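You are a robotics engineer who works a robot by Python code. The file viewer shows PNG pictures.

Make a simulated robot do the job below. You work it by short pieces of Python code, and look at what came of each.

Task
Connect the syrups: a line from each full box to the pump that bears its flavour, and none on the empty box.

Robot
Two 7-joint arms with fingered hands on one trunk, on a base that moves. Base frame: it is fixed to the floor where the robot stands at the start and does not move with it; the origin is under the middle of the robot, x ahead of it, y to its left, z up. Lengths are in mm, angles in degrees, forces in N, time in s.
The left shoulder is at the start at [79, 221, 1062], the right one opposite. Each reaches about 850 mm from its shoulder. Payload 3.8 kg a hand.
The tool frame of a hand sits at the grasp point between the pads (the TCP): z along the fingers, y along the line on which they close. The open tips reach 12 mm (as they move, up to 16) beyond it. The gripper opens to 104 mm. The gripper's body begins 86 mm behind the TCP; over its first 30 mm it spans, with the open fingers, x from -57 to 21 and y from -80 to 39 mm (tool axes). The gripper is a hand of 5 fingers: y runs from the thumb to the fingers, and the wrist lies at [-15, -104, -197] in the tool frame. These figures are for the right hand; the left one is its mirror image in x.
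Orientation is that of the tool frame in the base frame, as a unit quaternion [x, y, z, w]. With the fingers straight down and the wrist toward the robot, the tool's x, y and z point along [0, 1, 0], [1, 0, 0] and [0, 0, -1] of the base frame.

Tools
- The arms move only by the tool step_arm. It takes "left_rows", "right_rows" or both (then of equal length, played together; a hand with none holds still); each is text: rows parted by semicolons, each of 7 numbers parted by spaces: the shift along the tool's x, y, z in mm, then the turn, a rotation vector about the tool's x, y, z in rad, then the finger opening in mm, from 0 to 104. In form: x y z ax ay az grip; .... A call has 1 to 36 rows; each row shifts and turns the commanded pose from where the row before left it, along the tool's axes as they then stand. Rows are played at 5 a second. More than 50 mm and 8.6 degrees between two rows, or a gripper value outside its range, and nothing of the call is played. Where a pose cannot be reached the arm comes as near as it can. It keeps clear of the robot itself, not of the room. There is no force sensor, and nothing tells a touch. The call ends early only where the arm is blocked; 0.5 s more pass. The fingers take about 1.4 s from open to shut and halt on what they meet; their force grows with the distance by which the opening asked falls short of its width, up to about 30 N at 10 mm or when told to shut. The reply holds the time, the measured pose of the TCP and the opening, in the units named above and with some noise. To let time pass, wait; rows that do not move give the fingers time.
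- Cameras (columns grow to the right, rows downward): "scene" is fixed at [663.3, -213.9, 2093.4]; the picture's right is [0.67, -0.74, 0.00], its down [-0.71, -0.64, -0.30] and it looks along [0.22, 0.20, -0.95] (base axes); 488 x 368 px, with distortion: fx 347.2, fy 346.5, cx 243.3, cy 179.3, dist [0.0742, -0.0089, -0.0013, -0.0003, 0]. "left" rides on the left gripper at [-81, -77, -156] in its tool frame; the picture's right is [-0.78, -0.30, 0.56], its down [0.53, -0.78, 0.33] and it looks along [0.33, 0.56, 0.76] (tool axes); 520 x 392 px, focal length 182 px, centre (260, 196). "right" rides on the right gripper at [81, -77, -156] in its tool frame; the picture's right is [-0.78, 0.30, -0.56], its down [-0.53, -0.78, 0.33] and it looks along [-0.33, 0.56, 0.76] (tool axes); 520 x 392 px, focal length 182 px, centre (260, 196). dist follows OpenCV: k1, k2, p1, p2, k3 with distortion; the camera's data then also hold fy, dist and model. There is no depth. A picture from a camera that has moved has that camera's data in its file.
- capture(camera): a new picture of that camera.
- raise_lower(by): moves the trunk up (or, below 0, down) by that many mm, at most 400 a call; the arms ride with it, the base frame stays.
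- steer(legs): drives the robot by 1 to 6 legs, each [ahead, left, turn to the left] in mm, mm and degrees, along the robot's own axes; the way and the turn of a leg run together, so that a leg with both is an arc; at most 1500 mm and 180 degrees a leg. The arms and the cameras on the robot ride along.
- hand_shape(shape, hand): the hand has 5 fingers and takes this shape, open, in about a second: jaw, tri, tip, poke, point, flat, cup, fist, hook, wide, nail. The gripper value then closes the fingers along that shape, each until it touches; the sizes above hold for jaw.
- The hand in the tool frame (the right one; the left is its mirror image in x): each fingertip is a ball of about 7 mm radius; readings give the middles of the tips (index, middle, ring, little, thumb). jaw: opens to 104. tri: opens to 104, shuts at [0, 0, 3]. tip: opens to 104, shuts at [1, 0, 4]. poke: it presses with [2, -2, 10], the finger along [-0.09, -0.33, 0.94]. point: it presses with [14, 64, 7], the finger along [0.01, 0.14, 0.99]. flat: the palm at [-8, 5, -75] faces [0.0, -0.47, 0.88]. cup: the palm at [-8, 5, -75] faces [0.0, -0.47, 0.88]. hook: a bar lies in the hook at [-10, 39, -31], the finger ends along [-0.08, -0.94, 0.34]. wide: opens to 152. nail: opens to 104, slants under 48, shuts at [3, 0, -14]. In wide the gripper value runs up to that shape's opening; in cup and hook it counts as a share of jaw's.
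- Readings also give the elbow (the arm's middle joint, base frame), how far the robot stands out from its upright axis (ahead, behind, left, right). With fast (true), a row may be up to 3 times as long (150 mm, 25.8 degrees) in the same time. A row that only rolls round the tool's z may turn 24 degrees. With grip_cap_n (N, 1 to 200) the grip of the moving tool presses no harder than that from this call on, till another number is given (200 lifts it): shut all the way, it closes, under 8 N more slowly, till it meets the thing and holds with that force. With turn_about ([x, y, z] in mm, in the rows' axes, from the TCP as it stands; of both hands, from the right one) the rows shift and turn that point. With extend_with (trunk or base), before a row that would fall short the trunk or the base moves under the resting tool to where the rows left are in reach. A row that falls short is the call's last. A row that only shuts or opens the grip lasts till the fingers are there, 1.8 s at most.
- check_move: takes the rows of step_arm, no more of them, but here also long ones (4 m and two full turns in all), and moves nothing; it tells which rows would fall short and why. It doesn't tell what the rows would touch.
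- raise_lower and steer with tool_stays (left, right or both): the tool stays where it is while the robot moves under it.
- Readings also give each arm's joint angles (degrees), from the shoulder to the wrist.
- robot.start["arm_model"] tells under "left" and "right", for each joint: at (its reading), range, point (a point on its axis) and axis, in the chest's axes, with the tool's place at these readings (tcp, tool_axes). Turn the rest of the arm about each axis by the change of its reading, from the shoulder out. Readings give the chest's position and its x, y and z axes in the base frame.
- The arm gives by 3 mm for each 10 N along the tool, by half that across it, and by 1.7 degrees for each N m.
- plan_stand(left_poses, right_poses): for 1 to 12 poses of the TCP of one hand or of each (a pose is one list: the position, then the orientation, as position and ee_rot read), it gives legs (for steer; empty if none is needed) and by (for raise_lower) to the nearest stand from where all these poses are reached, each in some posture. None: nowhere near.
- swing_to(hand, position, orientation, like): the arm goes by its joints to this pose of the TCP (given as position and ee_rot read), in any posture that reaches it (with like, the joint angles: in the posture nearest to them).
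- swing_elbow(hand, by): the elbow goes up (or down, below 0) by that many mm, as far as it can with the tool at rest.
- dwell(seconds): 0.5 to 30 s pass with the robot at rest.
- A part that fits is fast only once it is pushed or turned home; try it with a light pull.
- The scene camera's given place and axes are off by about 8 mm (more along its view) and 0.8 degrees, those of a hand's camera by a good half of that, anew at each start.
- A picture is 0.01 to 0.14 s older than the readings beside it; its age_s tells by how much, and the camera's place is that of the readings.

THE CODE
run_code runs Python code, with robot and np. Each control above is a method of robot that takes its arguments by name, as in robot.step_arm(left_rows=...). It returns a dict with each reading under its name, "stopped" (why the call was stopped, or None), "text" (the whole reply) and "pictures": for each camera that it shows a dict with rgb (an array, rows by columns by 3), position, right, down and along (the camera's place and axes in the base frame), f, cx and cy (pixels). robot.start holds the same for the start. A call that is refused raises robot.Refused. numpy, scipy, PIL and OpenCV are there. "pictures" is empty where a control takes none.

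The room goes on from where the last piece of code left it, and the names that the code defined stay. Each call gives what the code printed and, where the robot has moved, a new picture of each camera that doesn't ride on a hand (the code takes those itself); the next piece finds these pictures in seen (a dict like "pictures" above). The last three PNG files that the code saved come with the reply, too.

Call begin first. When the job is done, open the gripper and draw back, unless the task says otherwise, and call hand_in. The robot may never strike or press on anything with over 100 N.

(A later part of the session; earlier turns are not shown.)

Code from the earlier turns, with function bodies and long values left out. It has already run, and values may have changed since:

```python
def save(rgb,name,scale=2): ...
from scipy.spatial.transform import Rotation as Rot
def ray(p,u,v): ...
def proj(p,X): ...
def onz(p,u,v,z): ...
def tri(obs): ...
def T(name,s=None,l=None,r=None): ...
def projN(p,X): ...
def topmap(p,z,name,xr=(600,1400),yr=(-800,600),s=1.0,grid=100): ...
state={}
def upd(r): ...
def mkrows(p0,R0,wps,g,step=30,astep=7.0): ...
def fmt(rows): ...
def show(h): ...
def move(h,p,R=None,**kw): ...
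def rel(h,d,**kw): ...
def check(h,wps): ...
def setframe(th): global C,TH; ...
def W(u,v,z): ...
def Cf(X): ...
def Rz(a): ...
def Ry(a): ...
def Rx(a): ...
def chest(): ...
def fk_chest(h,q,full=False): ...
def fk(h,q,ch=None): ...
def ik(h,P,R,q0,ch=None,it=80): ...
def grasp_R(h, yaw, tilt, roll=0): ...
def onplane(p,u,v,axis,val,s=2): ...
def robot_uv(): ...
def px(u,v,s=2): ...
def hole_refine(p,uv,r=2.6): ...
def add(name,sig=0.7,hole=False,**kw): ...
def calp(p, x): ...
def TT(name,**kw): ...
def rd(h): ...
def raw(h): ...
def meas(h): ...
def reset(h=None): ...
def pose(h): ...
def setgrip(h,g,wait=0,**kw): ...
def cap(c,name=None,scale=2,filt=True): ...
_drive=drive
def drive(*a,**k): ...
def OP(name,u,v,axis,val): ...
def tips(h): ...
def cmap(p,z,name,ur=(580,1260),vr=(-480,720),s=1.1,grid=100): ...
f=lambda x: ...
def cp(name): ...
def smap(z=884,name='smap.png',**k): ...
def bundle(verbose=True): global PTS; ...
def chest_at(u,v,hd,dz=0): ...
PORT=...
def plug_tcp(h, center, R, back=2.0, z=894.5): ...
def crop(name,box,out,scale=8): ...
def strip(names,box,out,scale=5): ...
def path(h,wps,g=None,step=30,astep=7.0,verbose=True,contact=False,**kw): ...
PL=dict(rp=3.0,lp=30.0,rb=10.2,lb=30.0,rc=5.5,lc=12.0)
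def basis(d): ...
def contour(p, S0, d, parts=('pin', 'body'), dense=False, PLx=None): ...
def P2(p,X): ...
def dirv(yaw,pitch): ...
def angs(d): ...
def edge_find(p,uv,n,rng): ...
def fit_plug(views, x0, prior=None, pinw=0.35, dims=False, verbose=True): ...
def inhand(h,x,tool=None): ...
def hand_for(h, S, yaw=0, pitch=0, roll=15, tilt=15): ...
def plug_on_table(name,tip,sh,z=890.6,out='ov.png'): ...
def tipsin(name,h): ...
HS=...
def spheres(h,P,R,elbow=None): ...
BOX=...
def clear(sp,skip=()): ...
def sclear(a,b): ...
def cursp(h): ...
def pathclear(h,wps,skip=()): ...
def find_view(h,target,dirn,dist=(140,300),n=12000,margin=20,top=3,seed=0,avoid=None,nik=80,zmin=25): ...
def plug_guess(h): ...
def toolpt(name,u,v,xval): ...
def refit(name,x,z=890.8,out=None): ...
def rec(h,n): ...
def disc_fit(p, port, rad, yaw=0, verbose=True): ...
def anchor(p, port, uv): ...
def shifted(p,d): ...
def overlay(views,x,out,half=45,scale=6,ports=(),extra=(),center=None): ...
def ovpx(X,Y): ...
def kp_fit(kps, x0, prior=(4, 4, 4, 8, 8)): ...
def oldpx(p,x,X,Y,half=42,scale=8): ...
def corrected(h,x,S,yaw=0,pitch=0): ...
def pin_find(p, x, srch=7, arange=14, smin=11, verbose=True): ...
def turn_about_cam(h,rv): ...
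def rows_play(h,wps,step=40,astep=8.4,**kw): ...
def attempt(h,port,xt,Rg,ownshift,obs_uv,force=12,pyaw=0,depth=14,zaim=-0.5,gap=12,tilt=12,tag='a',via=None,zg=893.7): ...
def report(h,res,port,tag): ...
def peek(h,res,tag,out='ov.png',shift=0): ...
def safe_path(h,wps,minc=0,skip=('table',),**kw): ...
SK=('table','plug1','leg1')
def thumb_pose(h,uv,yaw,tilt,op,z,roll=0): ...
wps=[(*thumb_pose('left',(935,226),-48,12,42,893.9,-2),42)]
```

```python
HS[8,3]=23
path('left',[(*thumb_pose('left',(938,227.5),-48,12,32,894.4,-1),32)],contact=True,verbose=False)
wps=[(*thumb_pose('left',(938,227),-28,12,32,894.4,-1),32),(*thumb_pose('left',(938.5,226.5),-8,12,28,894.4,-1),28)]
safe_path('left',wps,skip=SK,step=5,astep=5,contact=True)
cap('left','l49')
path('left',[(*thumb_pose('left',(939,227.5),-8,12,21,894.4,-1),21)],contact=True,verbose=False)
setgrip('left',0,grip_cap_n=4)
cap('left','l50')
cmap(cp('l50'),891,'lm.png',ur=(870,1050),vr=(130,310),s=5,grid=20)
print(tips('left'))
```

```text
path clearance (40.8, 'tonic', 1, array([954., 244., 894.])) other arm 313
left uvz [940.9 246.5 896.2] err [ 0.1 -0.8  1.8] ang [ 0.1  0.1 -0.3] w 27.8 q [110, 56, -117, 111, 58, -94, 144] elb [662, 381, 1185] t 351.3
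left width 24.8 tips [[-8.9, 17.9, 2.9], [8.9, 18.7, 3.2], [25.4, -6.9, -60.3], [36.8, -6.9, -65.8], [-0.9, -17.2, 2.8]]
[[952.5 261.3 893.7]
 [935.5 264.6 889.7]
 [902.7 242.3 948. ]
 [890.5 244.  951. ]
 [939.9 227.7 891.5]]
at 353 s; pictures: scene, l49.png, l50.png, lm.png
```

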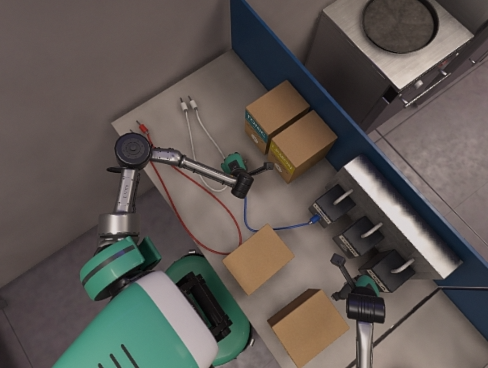

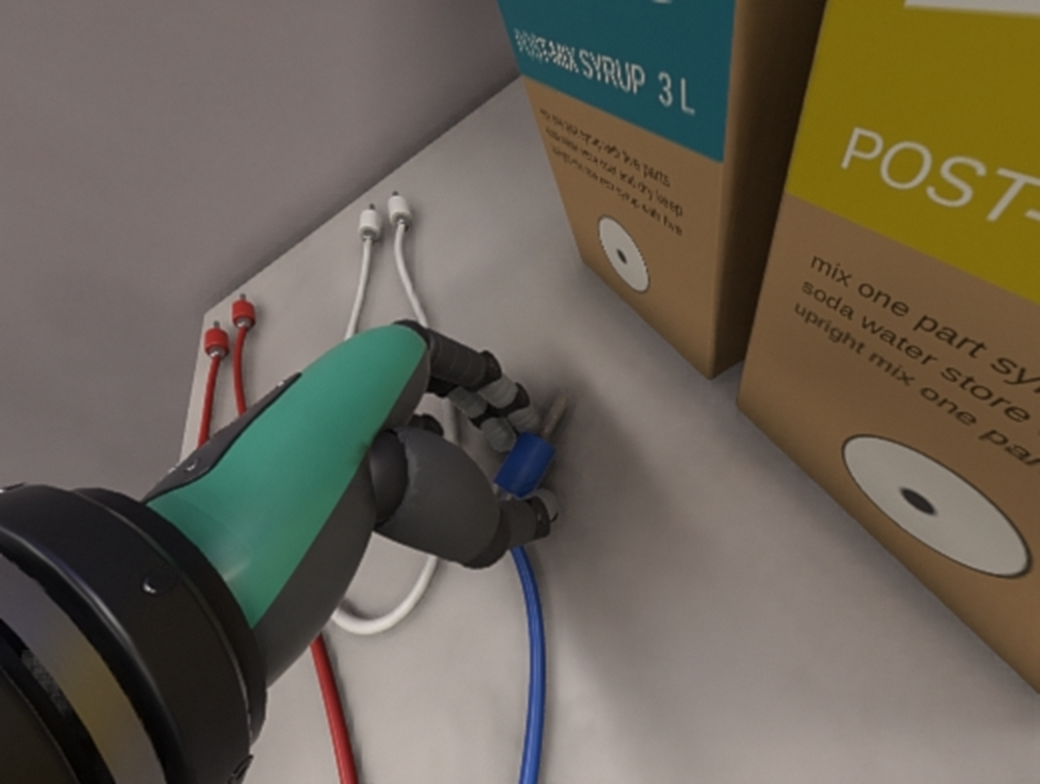

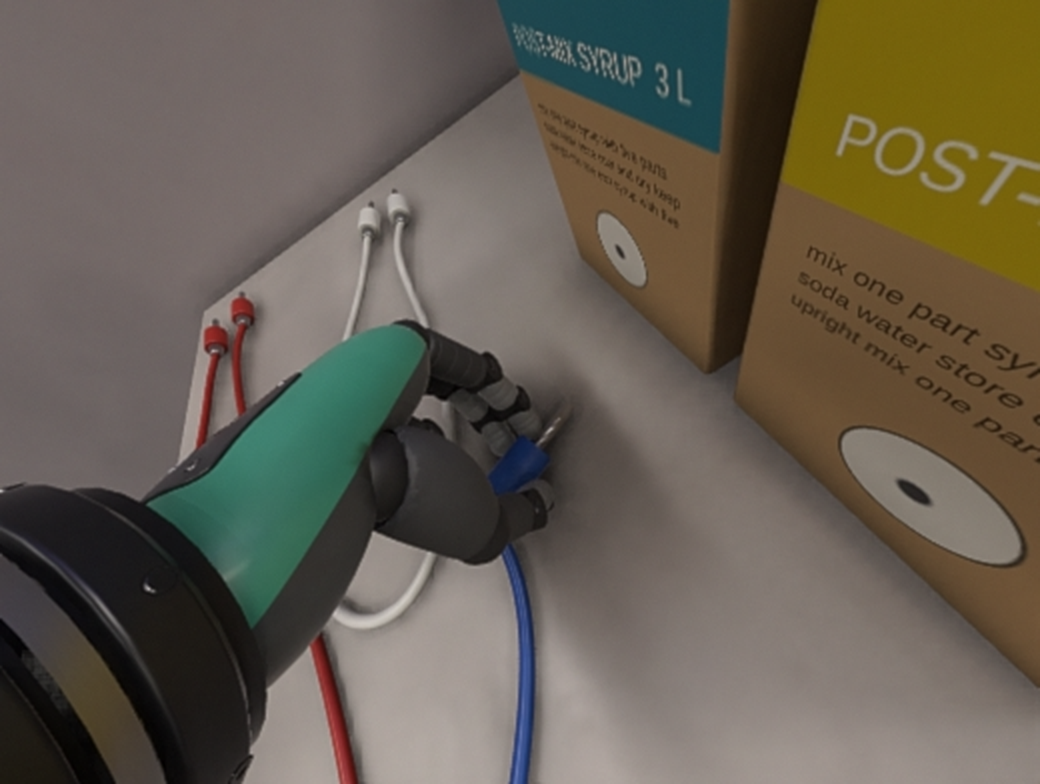

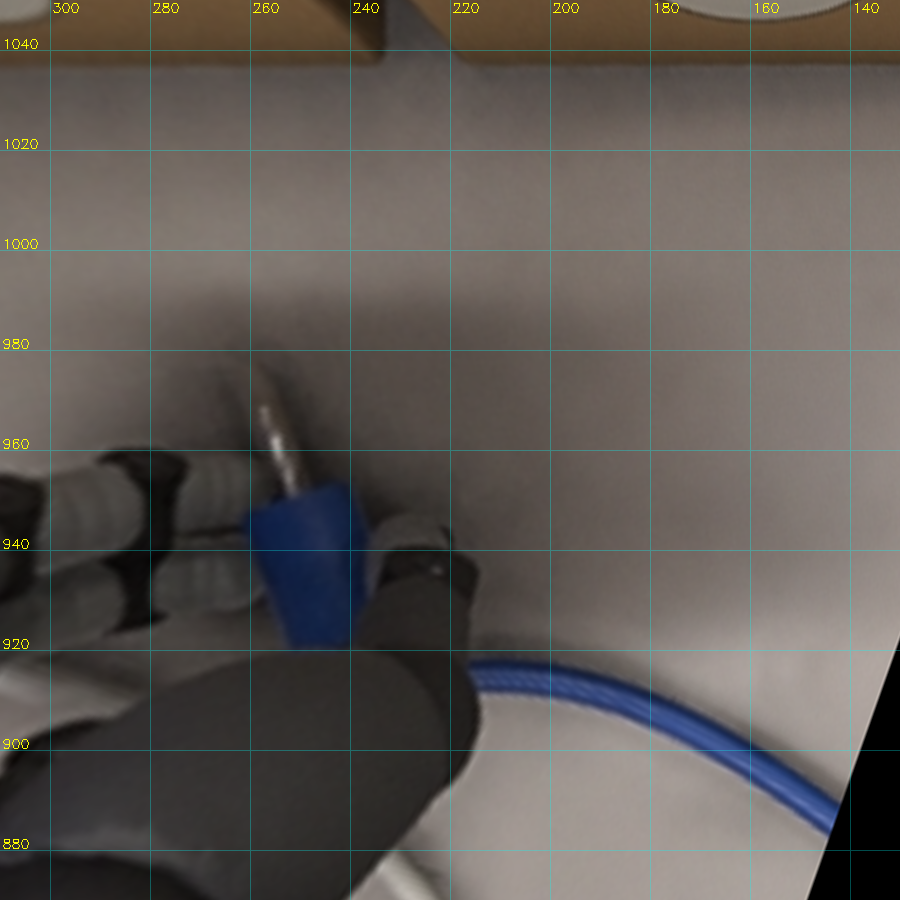

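```python
Rs=grasp_R('left',-8,12,0)
wps=[(W(950,205,895.6),Rs),(W(962,160,895.6),Rs)]
safe_path('left',wps,skip=SK,step=12,contact=True)
cap('left','l51')
cmap(cp('l51'),891,'lm.png',ur=(870,1050),vr=(70,250),s=5,grid=20)
print(tips('left'))
```

```text
path clearance (8.9, 'cola', 7, array([962., 160., 896.])) other arm 245
left uvz [960.8 160.1 897. ] err [-1.2  0.1  1.4] ang [-0.1  0.  -0.2] w 19.8 q [108, 41, -113, 104, 64, -98, 150] elb [714, 324, 1182] t 354.8
[[973.8 174.2 893.6]
 [956.4 179.1 890. ]
 [924.7 159.6 949.8]
 [911.8 160.1 952.3]
 [960.8 144.  893. ]]
at 355 s; pictures: scene, l51.png, lm.png
```

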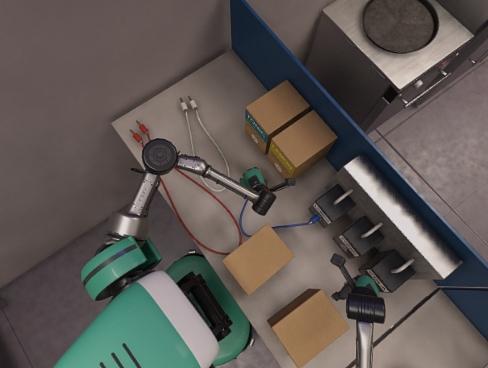

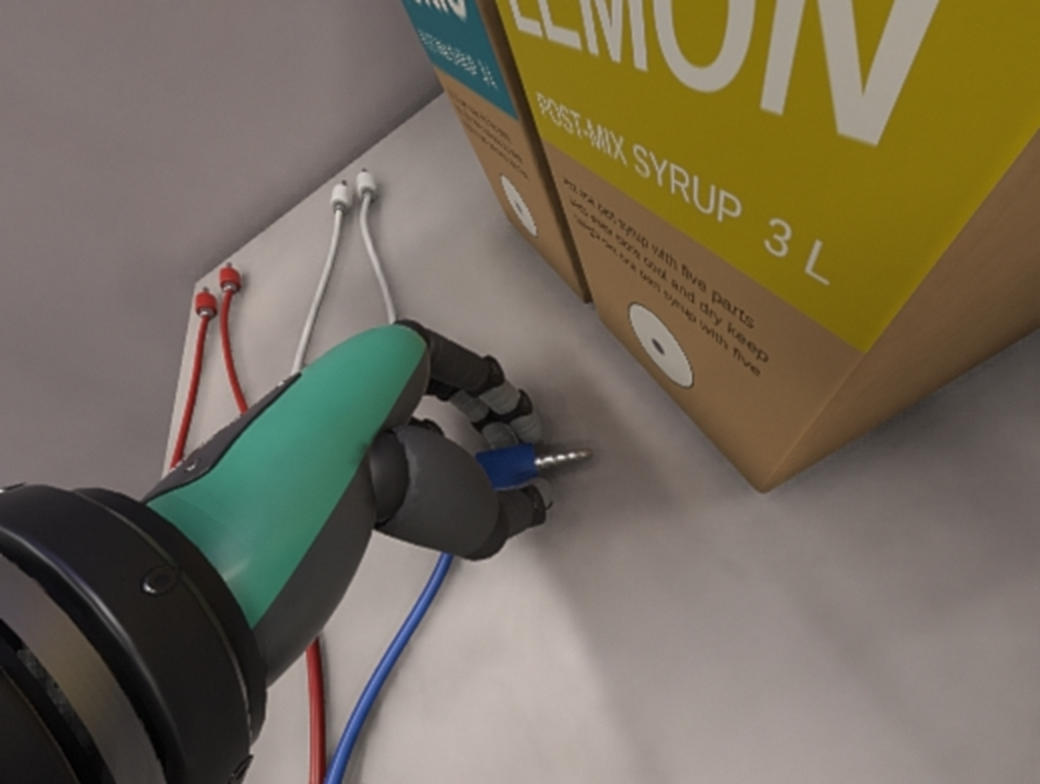

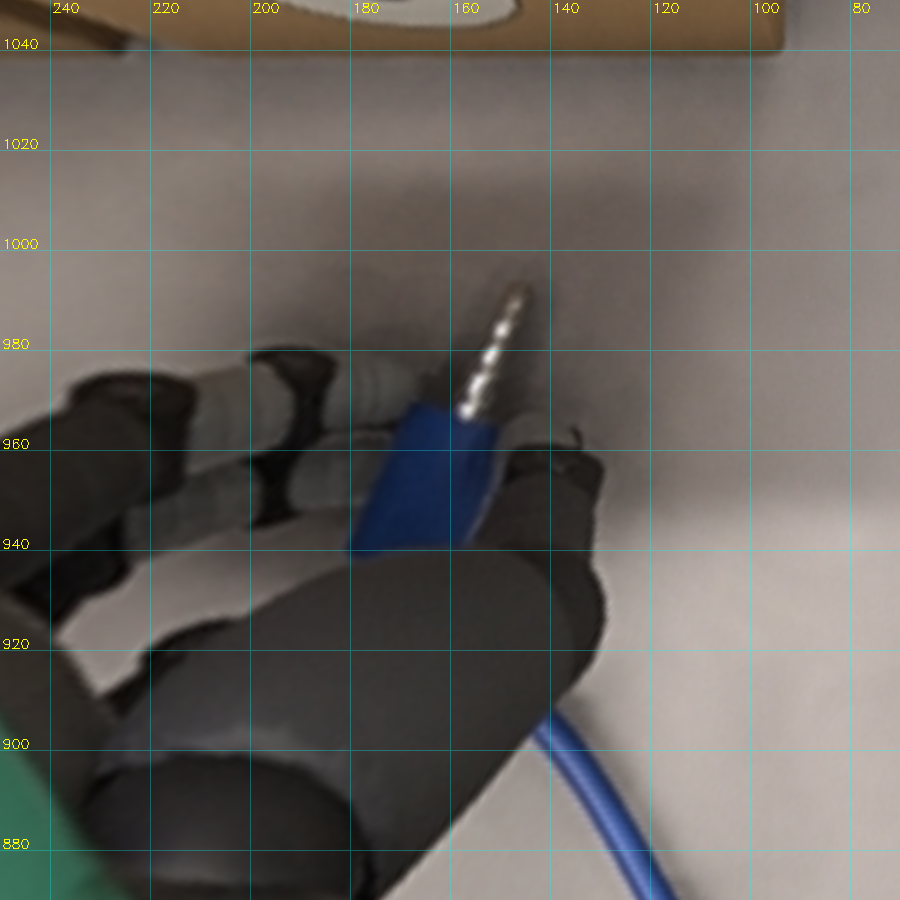

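```python
wps=[(W(985,135,896),Rs),(W(1006,130,896),Rs)]
safe_path('left',wps,skip=SK,step=12,contact=True)
cap('left','l52',0)
setgrip('left',26,wait=1)
cap('left','l53')
cmap(cp('l53'),891,'lm.png',ur=(920,1060),vr=(60,200),s=6,grid=20)
print(tips('left'))
```

```text
path clearance (2.7, 'cola', 7, array([979., 142., 896.])) other arm 221
left uvz [1007.   130.3  897. ] err [1.  0.3 1. ] ang [-0.1  0.  -0.3] w 18.8 q [105, 31, -110, 90, 65, -96, 146] elb [740, 282, 1177] t 356.4
left width 23.8 tips [[-9.1, 18.9, 3.9], [8.6, 20.7, 4.9], [25.1, -5.8, -61.9], [37.1, -7.2, -68.5], [-0.8, -19.1, 3.3]]
[[1018.2  147.4  894.1]
 [1001.6  151.5  889.4]
 [ 968.1  129.5  951.3]
 [ 955.   129.9  955.3]
 [1004.8  110.9  892.9]]
at 358 s; pictures: scene, l53.png, lm.png
```

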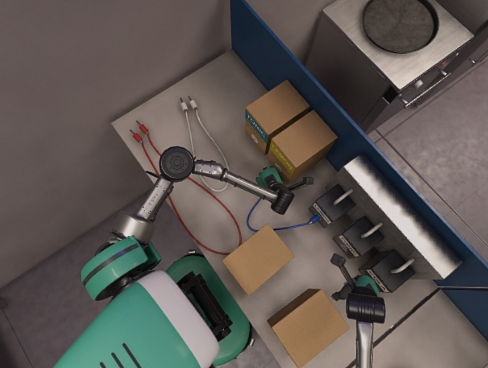

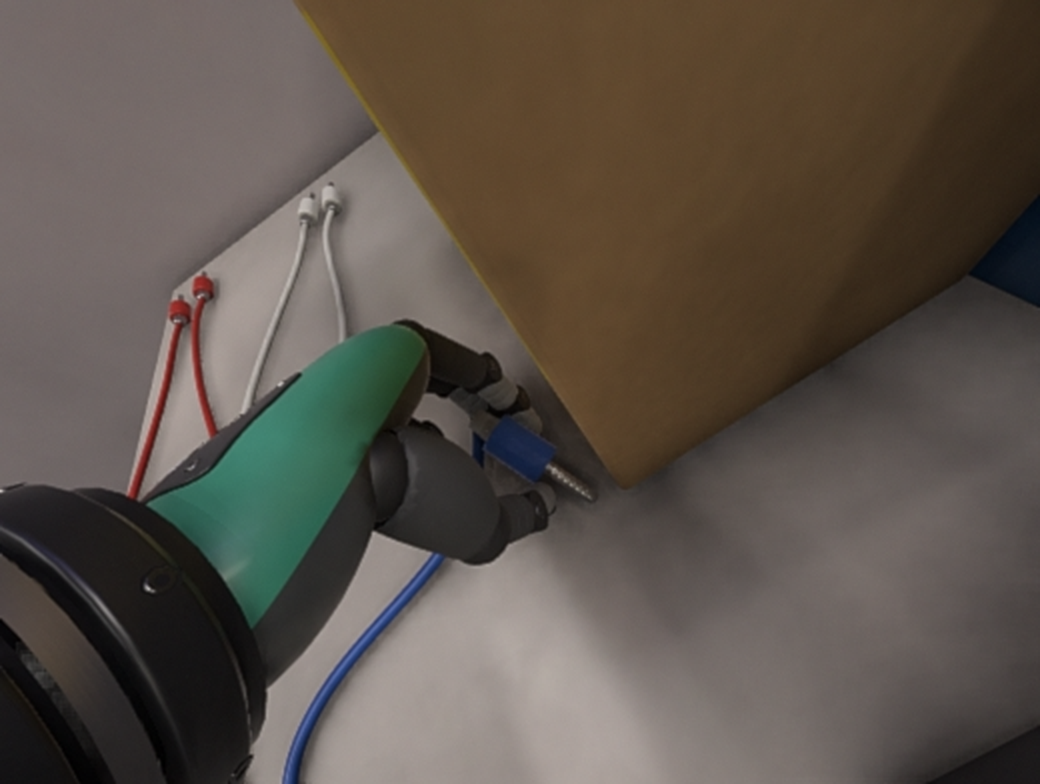

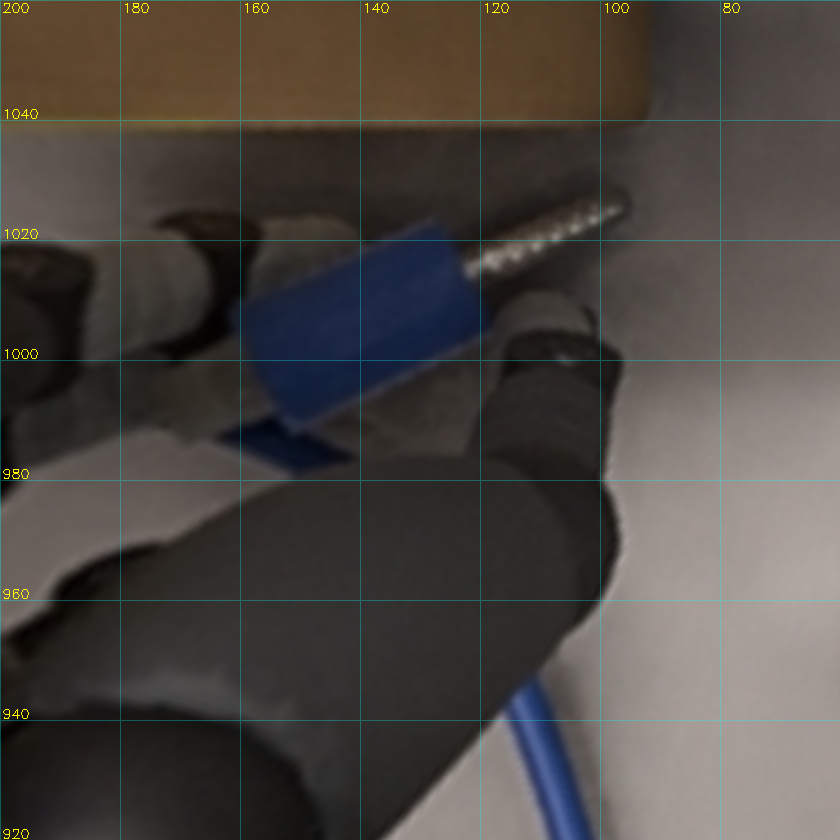

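```python
wps=[(*thumb_pose('left',(1000,108),-8,10,50,895,-3),50),(*thumb_pose('left',(985,128),-16,10,50,894.6,-3),50),(*thumb_pose('left',(970,152),-27,10,50,894.6,-3),50),(*thumb_pose('left',(945,180),-30,10,50,894.6,-3),50),(*thumb_pose('left',(925,200),-30,10,50,894.6,-3),50)]
safe_path('left',wps,skip=SK,step=6,astep=4,contact=True,minc=-3)
cap('left','l54')
cmap(cp('l54'),890,'lm.png',ur=(850,1050),vr=(90,290),s=4.5,grid=20)
print(tips('left'))
```

```text
path clearance (12.3, 'lemon', 1, array([1006.,  131.,  896.])) other arm 221
left uvz [939.7 227.7 896.5] err [-0.7 -0.1  1.9] ang [-0.1  0.1  0.1] w 49.5 q [116, 60, -122, 118, 51, -85, 128] elb [644, 394, 1185] t 362.3
[[964.5 250.9 894.5]
 [950.9 259.6 890.7]
 [906.4 237.2 944.3]
 [894.8 241.3 948.7]
 [925.4 201.  890.8]]
at 362 s; pictures: scene, l54.png, lm.png
```

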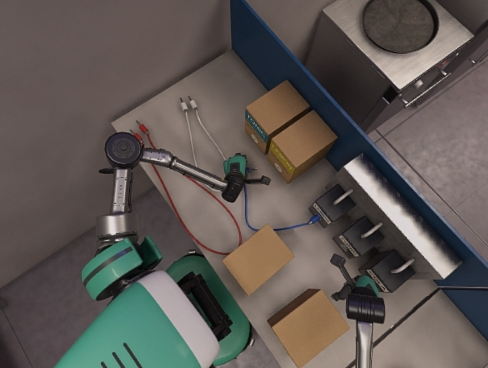

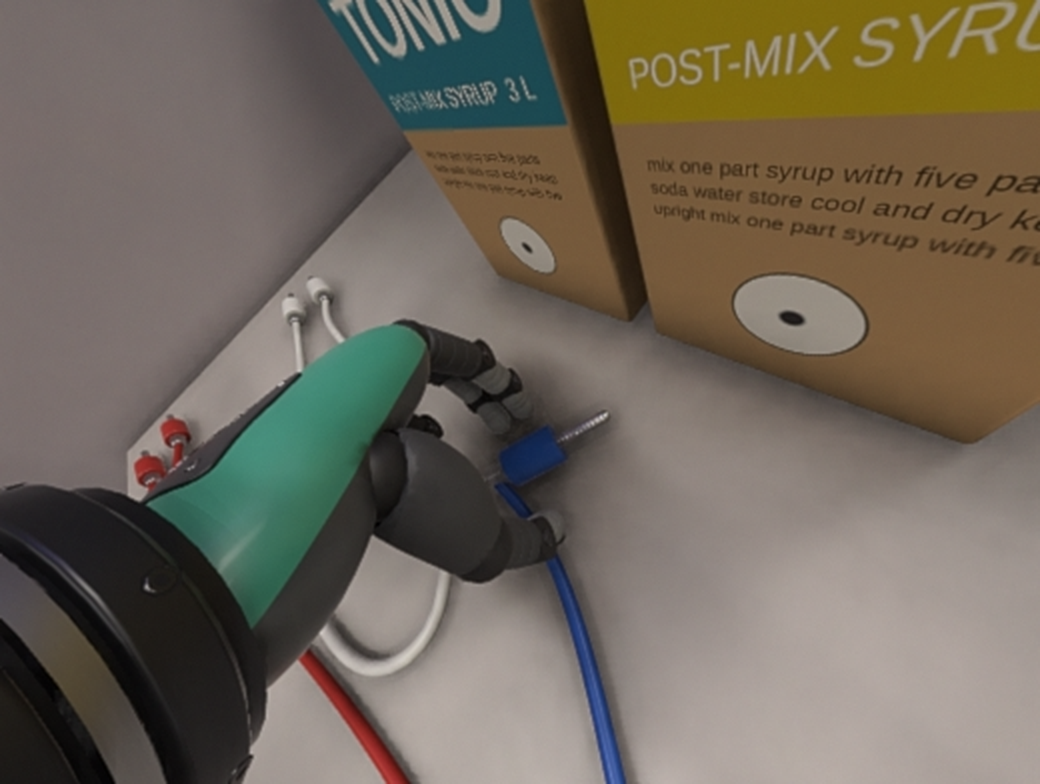

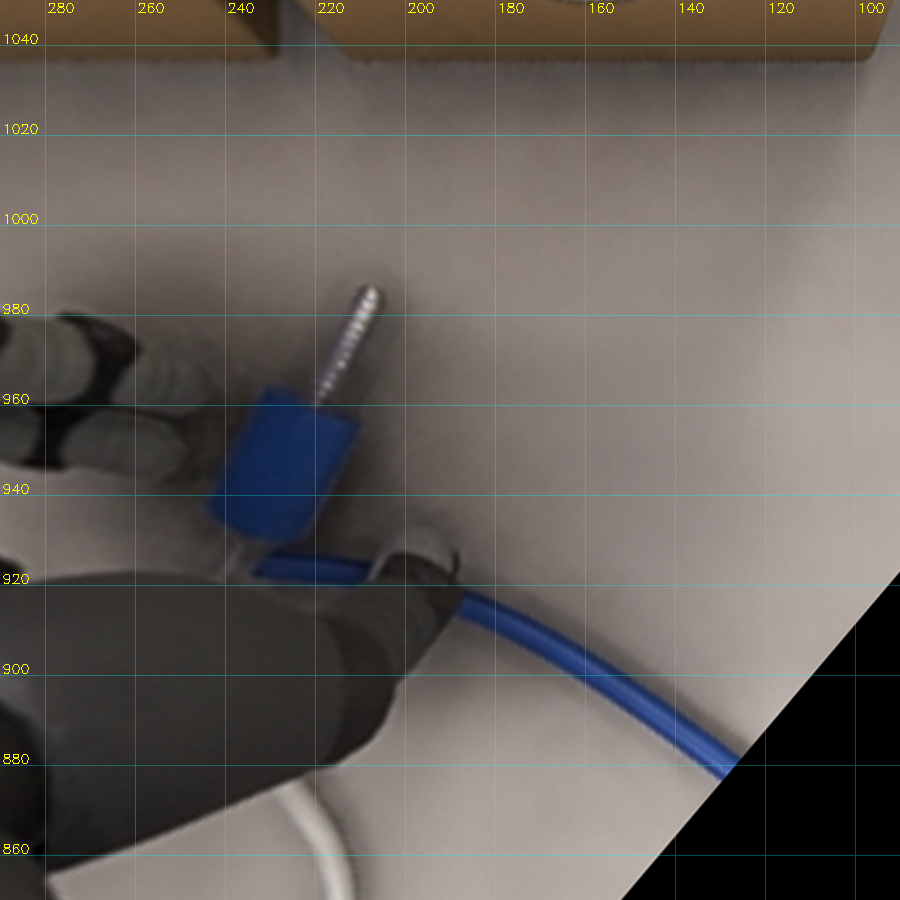

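```python
import inspect
print(BOX, PL, PORT)
cap('left','l0',2); cap('right','r0',2); smap()
```

```text
{'table': (654, 1220, -475, 690, 850, 881), 'wallL': (-500, 1300, 686, 800, 0, 2500), 'back': (1218, 1240, -1500, 690, 880, 1180), 'tonic': (1040, 1216, 236, 360, 880, 1069), 'lemon': (1040, 1216, 96, 220, 880, 1069), 'panel': (1130, 1218, -400, 12, 880, 1125), 'pL': (1040, 1130, -106, -16, 880, 1005), 'pT': (1040, 1130, -236, -146, 880, 1005), 'pC': (1040, 1130, -366, -276, 880, 1005), 'tL': (1078, 1130, -67, -55, 1000, 1050), 'tT': (1078, 1130, -197, -185, 1000, 1050), 'tC': (1078, 1130, -327, -315, 1000, 1050), 'cola': (686, 870, -128, 6, 880, 1069), 'empty': (690, 868, -350, -224, 880, 1069), 'next': (654, 1220, -1500, -530, 850, 1010), 'plug1': (990, 1040, -75, -45, 880, 940), 'leg1': (860, 1000, -65, 10, 880, 930)} {'rp': 3.0, 'lp': 30, 'rb': 9.8, 'lb': 29, 'rc': 5.5, 'lc': 12.0} {'tonic': array([1040.3,  297.7,  925.9]), 'lemon': array([1040.3,  157.8,  925.9]), 'pL': array([1040.3,  -60.8,  925.9]), 'pT': array([1040.5, -190.7,  925.9]), 'pC': array([1040.8, -320.6,  925.9])}
at 362 s; pictures: l0.png, r0.png, smap.png
```

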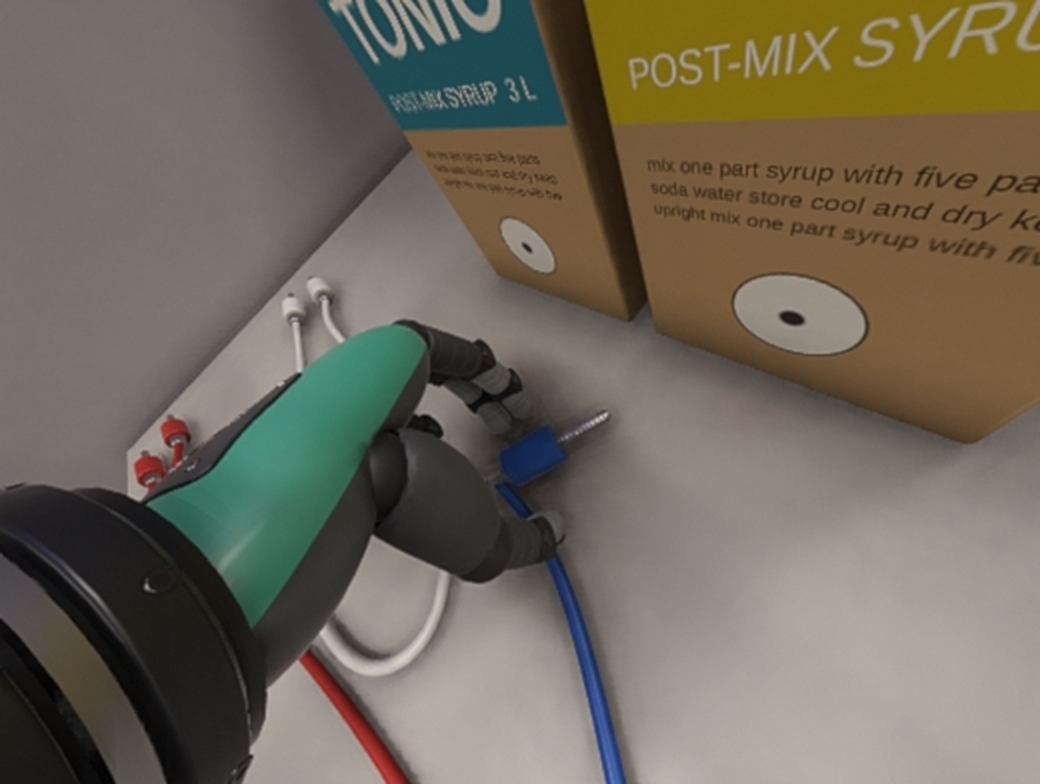

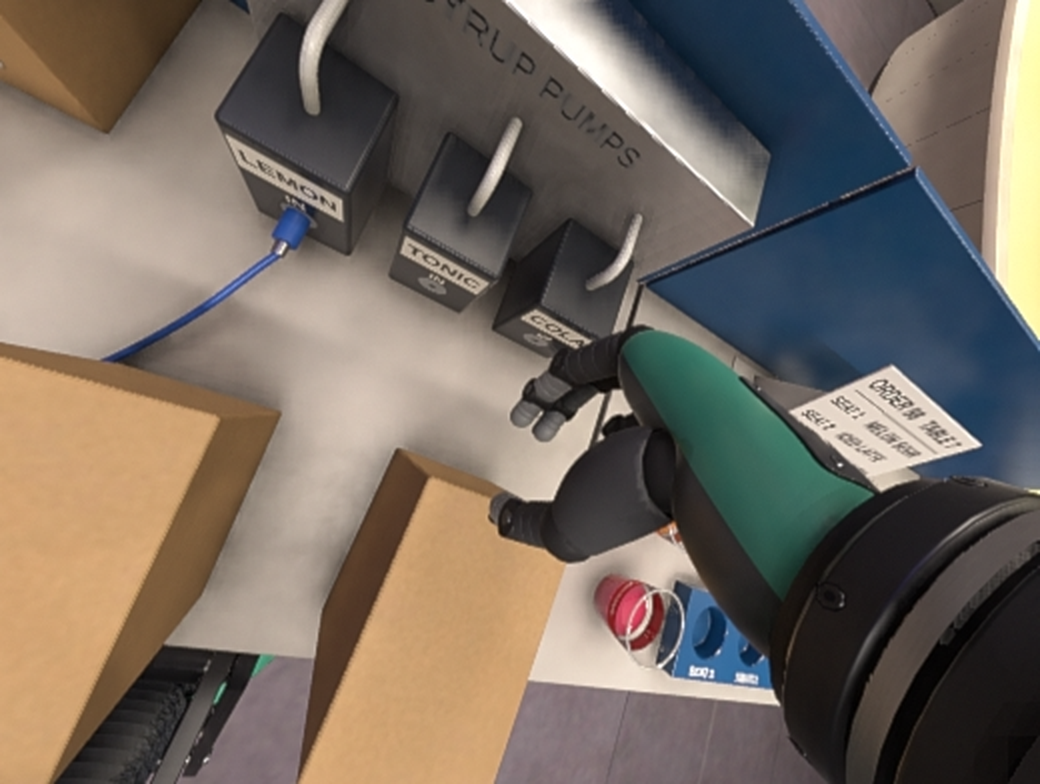

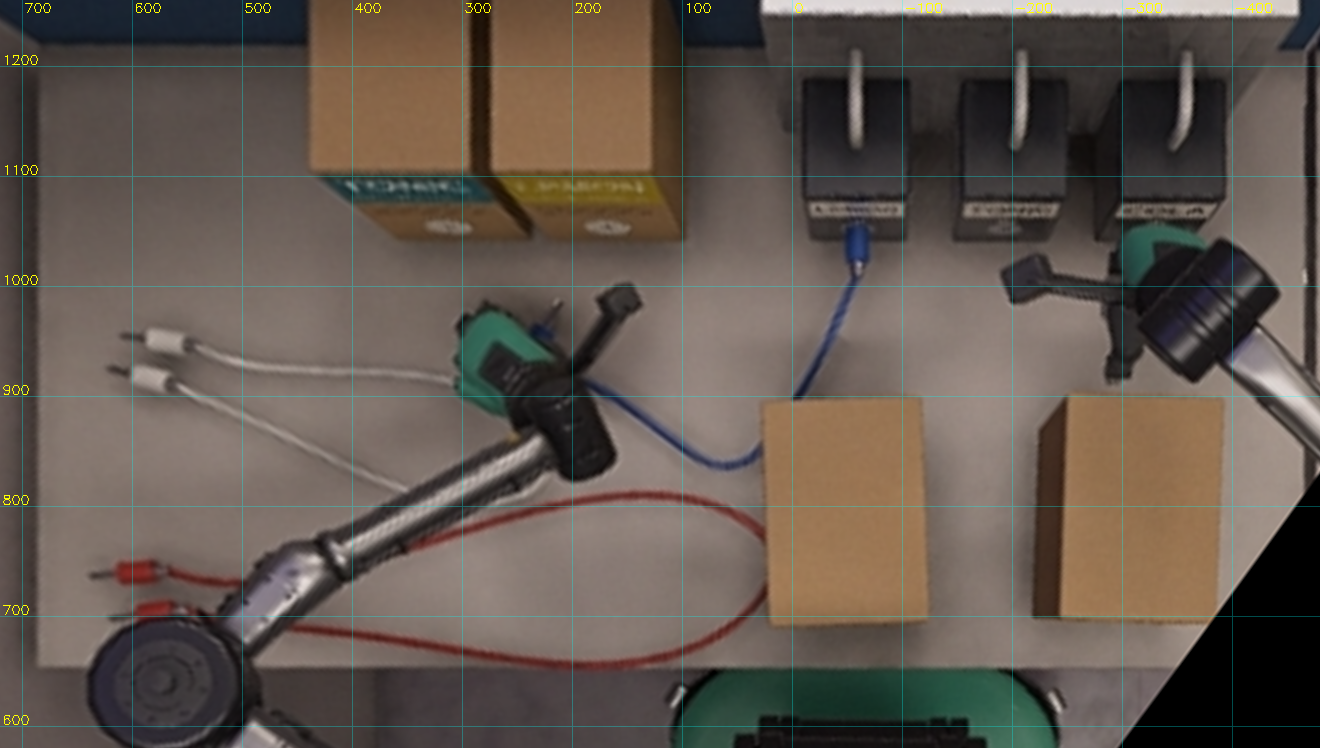

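```python
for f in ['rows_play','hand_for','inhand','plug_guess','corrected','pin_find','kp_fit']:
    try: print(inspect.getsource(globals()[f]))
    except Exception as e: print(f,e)
c,y,x=plug_on_table('l0',(606/2,415/2),(558/2,440/2))
print(tips('left')); print(Cf(pose('left')[0]), state['left_width'])
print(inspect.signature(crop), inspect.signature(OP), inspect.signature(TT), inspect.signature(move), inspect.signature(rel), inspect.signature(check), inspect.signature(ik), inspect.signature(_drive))
```

```text
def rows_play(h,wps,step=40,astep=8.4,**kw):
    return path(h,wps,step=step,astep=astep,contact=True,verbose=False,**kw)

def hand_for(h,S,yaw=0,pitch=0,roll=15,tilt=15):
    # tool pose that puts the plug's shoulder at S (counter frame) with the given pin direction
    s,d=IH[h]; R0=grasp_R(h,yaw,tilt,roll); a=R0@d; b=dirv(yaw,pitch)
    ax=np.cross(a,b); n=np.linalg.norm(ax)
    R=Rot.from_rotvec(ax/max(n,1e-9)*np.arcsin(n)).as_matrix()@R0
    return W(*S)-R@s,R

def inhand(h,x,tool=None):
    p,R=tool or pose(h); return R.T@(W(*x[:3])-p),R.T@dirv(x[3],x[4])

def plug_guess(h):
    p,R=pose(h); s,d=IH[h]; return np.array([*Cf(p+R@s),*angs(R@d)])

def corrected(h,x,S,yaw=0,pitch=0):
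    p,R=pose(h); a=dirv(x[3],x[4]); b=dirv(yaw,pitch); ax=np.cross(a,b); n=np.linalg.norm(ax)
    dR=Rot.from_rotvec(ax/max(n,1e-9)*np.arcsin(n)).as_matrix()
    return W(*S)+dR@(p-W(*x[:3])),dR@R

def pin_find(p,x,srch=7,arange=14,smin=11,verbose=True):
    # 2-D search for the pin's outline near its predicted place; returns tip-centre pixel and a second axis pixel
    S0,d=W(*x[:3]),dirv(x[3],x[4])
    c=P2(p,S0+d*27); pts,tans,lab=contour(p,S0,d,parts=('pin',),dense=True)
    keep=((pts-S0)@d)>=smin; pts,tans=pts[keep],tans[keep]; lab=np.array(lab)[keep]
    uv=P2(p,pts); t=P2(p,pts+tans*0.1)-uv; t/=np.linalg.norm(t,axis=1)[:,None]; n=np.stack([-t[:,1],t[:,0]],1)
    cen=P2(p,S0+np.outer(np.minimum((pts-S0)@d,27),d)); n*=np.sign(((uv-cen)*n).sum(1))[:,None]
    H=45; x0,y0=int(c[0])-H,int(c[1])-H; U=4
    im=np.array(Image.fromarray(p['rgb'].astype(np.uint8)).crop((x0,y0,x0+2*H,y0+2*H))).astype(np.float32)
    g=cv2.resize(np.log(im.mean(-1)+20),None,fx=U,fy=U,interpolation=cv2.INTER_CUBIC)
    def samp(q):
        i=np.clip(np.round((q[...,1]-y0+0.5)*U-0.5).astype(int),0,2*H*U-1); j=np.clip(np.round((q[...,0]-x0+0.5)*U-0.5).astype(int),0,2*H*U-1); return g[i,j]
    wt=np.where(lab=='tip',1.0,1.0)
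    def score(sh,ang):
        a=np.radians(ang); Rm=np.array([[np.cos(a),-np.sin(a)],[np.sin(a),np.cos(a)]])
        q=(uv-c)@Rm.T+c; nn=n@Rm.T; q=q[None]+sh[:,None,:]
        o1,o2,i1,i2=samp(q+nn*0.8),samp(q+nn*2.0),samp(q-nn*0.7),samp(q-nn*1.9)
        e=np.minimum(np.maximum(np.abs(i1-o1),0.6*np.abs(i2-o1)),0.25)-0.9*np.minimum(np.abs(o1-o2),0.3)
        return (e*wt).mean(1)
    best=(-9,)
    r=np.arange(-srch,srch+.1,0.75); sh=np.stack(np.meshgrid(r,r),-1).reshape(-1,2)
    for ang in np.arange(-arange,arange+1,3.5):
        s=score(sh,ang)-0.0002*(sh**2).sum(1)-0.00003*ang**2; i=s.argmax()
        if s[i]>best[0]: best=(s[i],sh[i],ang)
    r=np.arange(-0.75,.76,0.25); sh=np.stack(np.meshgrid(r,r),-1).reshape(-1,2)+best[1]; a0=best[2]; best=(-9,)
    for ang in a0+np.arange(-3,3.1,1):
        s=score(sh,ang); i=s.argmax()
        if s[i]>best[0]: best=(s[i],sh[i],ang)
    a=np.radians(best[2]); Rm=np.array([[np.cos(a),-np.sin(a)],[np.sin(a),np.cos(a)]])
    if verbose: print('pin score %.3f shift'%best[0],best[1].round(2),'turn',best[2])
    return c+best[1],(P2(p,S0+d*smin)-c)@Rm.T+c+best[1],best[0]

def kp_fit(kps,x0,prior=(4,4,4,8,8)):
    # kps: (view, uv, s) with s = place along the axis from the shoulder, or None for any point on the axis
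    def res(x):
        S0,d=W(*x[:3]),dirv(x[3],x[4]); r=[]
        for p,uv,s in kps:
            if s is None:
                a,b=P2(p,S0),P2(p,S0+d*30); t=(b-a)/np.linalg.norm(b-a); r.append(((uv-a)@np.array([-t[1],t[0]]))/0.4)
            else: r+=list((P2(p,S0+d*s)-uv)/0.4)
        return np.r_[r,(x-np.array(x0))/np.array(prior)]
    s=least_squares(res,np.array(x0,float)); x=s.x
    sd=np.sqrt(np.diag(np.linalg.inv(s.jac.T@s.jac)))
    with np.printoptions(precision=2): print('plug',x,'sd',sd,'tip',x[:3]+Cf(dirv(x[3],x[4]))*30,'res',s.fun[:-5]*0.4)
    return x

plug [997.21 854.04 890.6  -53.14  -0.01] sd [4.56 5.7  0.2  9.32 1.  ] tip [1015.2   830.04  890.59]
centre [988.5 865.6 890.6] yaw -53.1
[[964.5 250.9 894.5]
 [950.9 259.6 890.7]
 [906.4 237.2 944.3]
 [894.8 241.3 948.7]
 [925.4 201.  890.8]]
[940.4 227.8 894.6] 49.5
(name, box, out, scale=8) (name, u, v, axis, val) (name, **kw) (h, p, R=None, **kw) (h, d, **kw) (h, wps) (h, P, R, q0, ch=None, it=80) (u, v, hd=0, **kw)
at 362 s; pictures: ov.png
```

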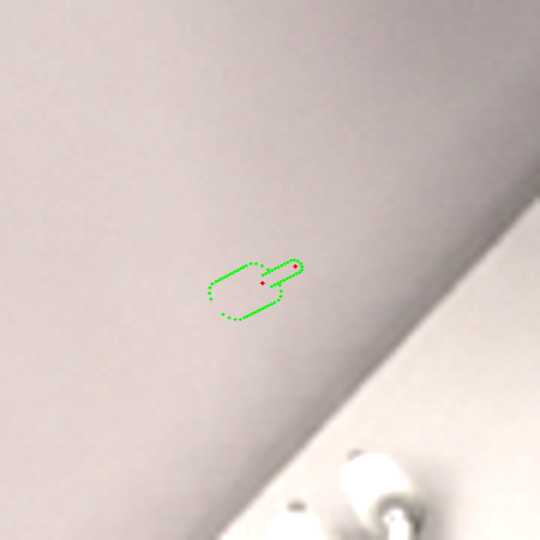

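```python
c,y,x=plug_on_table('l0',(606,415),(558,440))
crop('l0',(200,160,320,300),'c.png',7)
```

```text
plug [959.83 222.46 886.82 -25.73  -0.22] sd [0.14 0.41 0.72 0.62 0.92] tip [986.85 209.43 886.71]
centre [946.8 228.8 886.8] yaw -25.7
at 362 s; pictures: ov.png, c.png
```

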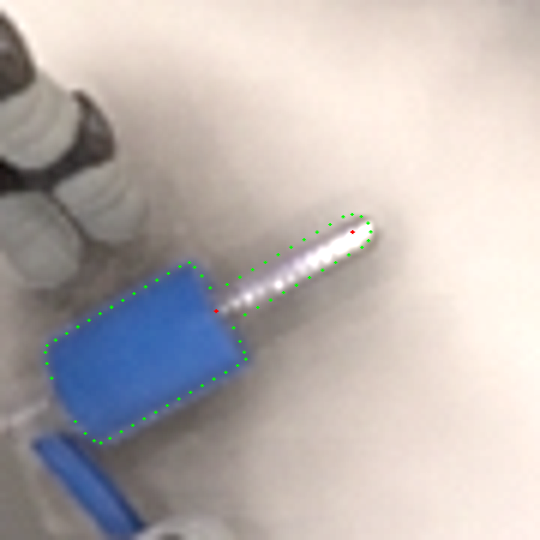

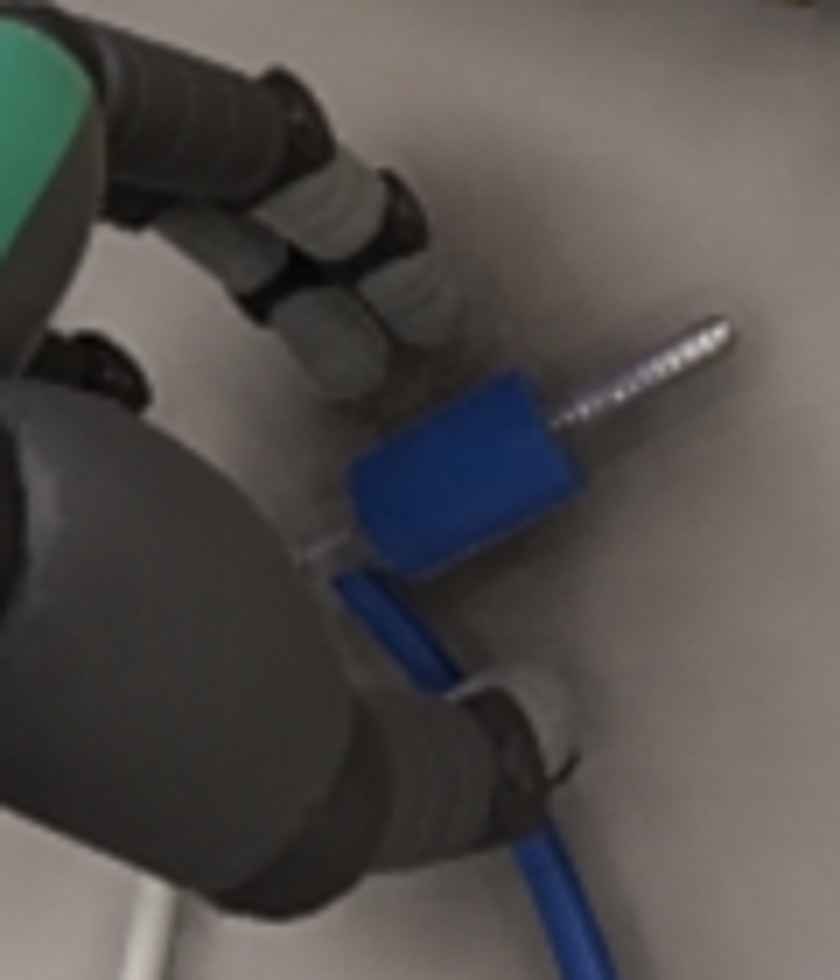

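```python
for px in [(505,487),(527,515),(555,565),(580,630),(600,700),(615,780)]: print(OP('l0',*px,2,884.5))
Ri=grasp_R('left',0,12,0); 
av=np.r_[spheres('left',W(983,158,928),Ri),spheres('left',W(1008,158,928),Ri),spheres('left',W(950,200,895),grasp_R('left',-40,12,0)),spheres('left',W(975,158,895),Ri),cursp('left')]
print(state['right_joint angles'],state['left_joint angles'])
print(HS)
for dirn in [(-0.45,-0.85,0.25),(-0.3,-0.9,0.4),(-0.8,-0.5,0.3)]:
    print(dirn); vs=find_view('right',PORT['lemon']+np.array([-15,0,0]),dirn,dist=(130,340),n=25000,margin=12,avoid=av,nik=150,top=3)
```

```text
[924.8 231.5 884.5]
[921.9 211.8 884.5]
[914.2 186.3 884.5]
[902.7 163.  884.5]
[890.7 144.1 884.5]
[877.3 128.1 884.5]
[132.9, 49.8, -99.9, 99.3, -79.4, 94.4, -122.6] [116.0, 60.0, -122.0, 118.4, 50.8, -85.2, 128.2]
[[   0.    0.    0.   20.]
 [  -5.   35.  -30.   28.]
 [ -35.   25.  -45.   26.]
 [ -15.    0.  -80.   46.]
 [   0.  -40.  -45.   25.]
 [ -15.  -45. -125.   45.]
 [ -15.  -75. -160.   45.]
 [ -15. -104. -197.   56.]
 [  81.  -77. -156.   23.]
 [  45.  -75. -160.   16.]]
(-0.45, -0.85, 0.25)
0 score 2.9 tcp [1073.1  -20.6 1116.7] z [ 81.  47. -35.] turn 128 cam [ 923.6 -130.5 1067.5] px (179, -79) q [ 100.   37.  -93.   90. -154.  -10. -166.] elb [ 719.4 -440.9 1155.5] (30.7, 'cola', 8) 30
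1 score 2.95 tcp [1092.1    2.4 1115.2] z [ 85.  22. -48.] turn 118 cam [ 920.2  -81.  1098. ] px (168, -111) q [ 116.   28. -108.   88. -151.    8. -156.] elb [ 731.8 -397.1 1224.5] (17.9, 'panel', 0) 16
2 score 3.03 tcp [1089.   -10.4 1064.5] z [ 66.   2. -75.] turn 93 cam [ 905.8  -44.2 1110.5] px (140, -96) q [ 126.   19. -121.   86. -124.   18. -149.] elb [ 728.5 -357.1 1271.4] (12.8, 'panel', 2) 18
(-0.3, -0.9, 0.4)
0 score 2.41 tcp [1091.8  -49.3 1110.3] z [ 87.  18. -47.] turn 112 cam [ 911.9 -111.9 1087.1] px (184, -139) q [ 104.   38.  -95.   95. -158.   14. -157.] elb [ 717.7 -441.6 1174.9] (18.2, 'panel', 0) 50
1 score 2.42 tcp [1096.5   -9.7 1085.1] z [ 77.  40. -50.] turn 118 cam [ 933.1 -108.6 1066.5] px (163, -79) q [ 105.   31. -102.   83. -148.   -7. -159.] elb [ 733.4 -413.6 1176.7] (13.2, 'tL', 4) 30
2 score 2.52 tcp [1072.6  -16.4 1108. ] z [ 74.  53. -43.] turn 122 cam [ 918.9 -125.9 1073.5] px (183, -44) q [ 101.   36.  -97.   87. -148.  -13. -160.] elb [ 722.3 -435.8 1160.8] (26.1, 'cola', 8) 33
(-0.8, -0.5, 0.3)
0 score 2.96 tcp [786.7 152.  951.5] z [ 40.  79. -47.] turn 98 cam [ 788.8   49.2 1113.5] px (165, -59) q [ 113.   -2. -103.  111. -111.   66.   43.] elb [ 755.  -249.5 1218.2] (20.1, 'cola', 7) 28
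1 score 3.09 tcp [798.1 241.8 966.2] z [ 66.  71. -22.] turn 127 cam [ 761.7   93.5 1082.5] px (186, -68) q [ 109.  -17. -102.   95. -122.   63.   75.] elb [ 740.7 -175.4 1195. ] (29.5, 'table', 1) 21
2 score 3.17 tcp [817.6  84.  953.7] z [ 56.  40. -73.] turn 138 cam [ 823.3  -17.1 1116.6] px (145, 138) q [ 116.    2. -102.   99.  -78.   72.   61.] elb [ 751.8 -265.8 1235.6] (12.1, 'cola', 3) 16
at 362 s; pictures: none, as the robot has not moved
```

```python
vs=find_view('right',PORT['lemon']+np.array([-15,0,0]),(-0.3,-0.9,0.4),dist=(130,340),n=25000,margin=12,avoid=av,nik=150,top=3)
P,R=vs[2]; p0,R0=pose('right')
rv=Rot.from_matrix(R0.T@R).as_rotvec(); Rm=R0@Rot.from_rotvec(rv*0.5).as_matrix()
wps=[(W(980,-180,1170),Rm),(P+np.array([0,0,40]),R),(P,R)]
r=safe_path('right',wps,minc=10,skip=SK)
cap('right','r1',2)
```

```text
0 score 2.41 tcp [1091.8  -49.3 1110.3] z [ 87.  18. -47.] turn 112 cam [ 911.9 -111.9 1087.1] px (184, -139) q [ 104.   38.  -95.   95. -158.   14. -157.] elb [ 717.7 -441.6 1174.9] (18.2, 'panel', 0) 50
1 score 2.42 tcp [1096.5   -9.7 1085.1] z [ 77.  40. -50.] turn 118 cam [ 933.1 -108.6 1066.5] px (163, -79) q [ 105.   31. -102.   83. -148.   -7. -159.] elb [ 733.4 -413.6 1176.7] (13.2, 'tL', 4) 30
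2 score 2.52 tcp [1072.6  -16.4 1108. ] z [ 74.  53. -43.] turn 122 cam [ 918.9 -125.9 1073.5] px (183, -44) q [ 101.   36.  -97.   87. -148.  -13. -160.] elb [ 722.3 -435.8 1160.8] (26.1, 'cola', 8) 33
path clearance (26.1, 'cola', 8, array([1073.,  -16., 1108.])) other arm 141
right uvz [1073.9  -16.7 1108.2] err [ 1.3 -0.2  0.2] ang [0.2 0.2 0.1] w 35.5 q [101, 36, -98, 86, -145, -14, -163] elb [721, -433, 1166] t 366.8
at 367 s; pictures: scene, r1.png
```

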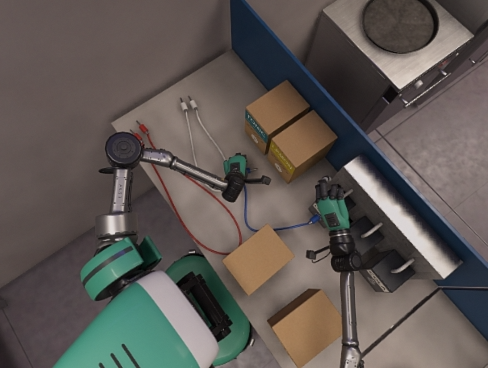

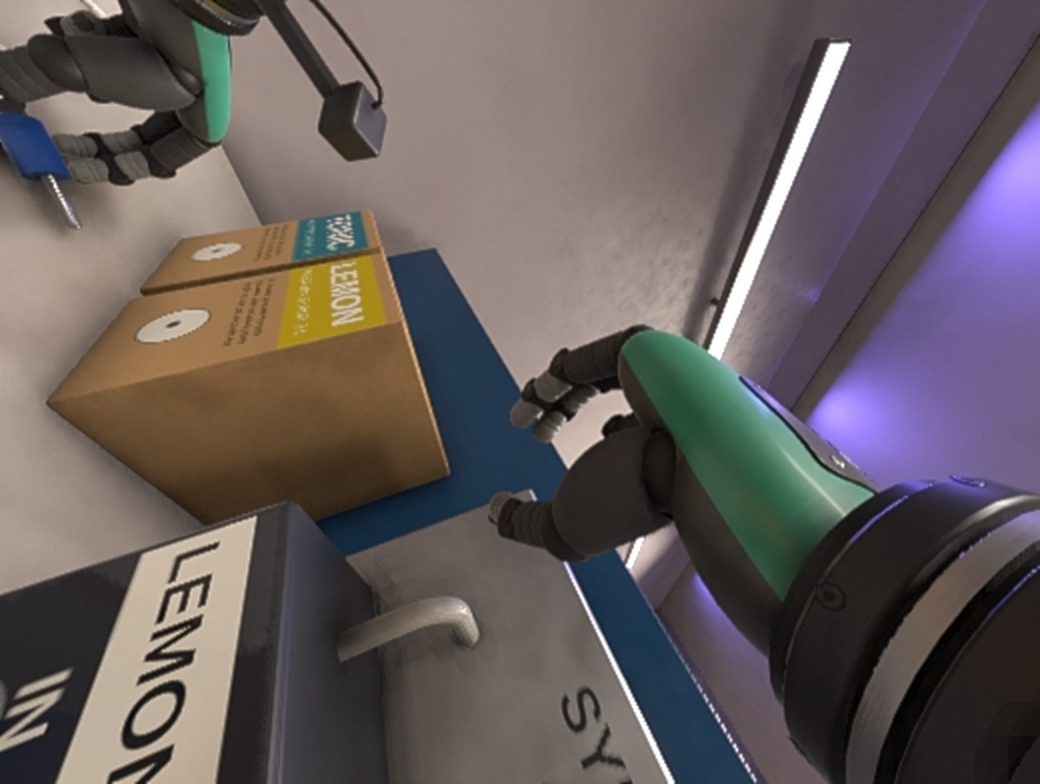

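```python
cap('left','l1',0)
port=PORT['lemon']
uvR=disc_fit(cp('r1'),port,20); A=anchor(cp('r1'),port,uvR)
uvL=disc_fit(cp('l1'),port,20); B=anchor(cp('l1'),port,uvL)
x=fit_plug([A,B],[959.8,221,890.6,-26,0],prior=[5,5,3,8,3])
overlay([A,B],x,'ov.png',half=45,scale=6)
overlay([A,B],None,'ov2.png',half=45,scale=6,ports=[port])
```

```text
disc shift px [ 0.19 -0.01] radius 20.19 rms 0.07
anchor shift [-0.1 -0.1 -0.2]
disc shift px [-0.4  -0.47] radius 20.22 rms 0.06
anchor shift [-0.2 -0.4 -0.2]
plug [959.92 220.   890.69 -21.5   -2.4 ] sd [0.1  0.19 0.17 0.57 0.54] tip [987.8  209.01 889.43]
at 367 s; pictures: ov.png, ov2.png
```

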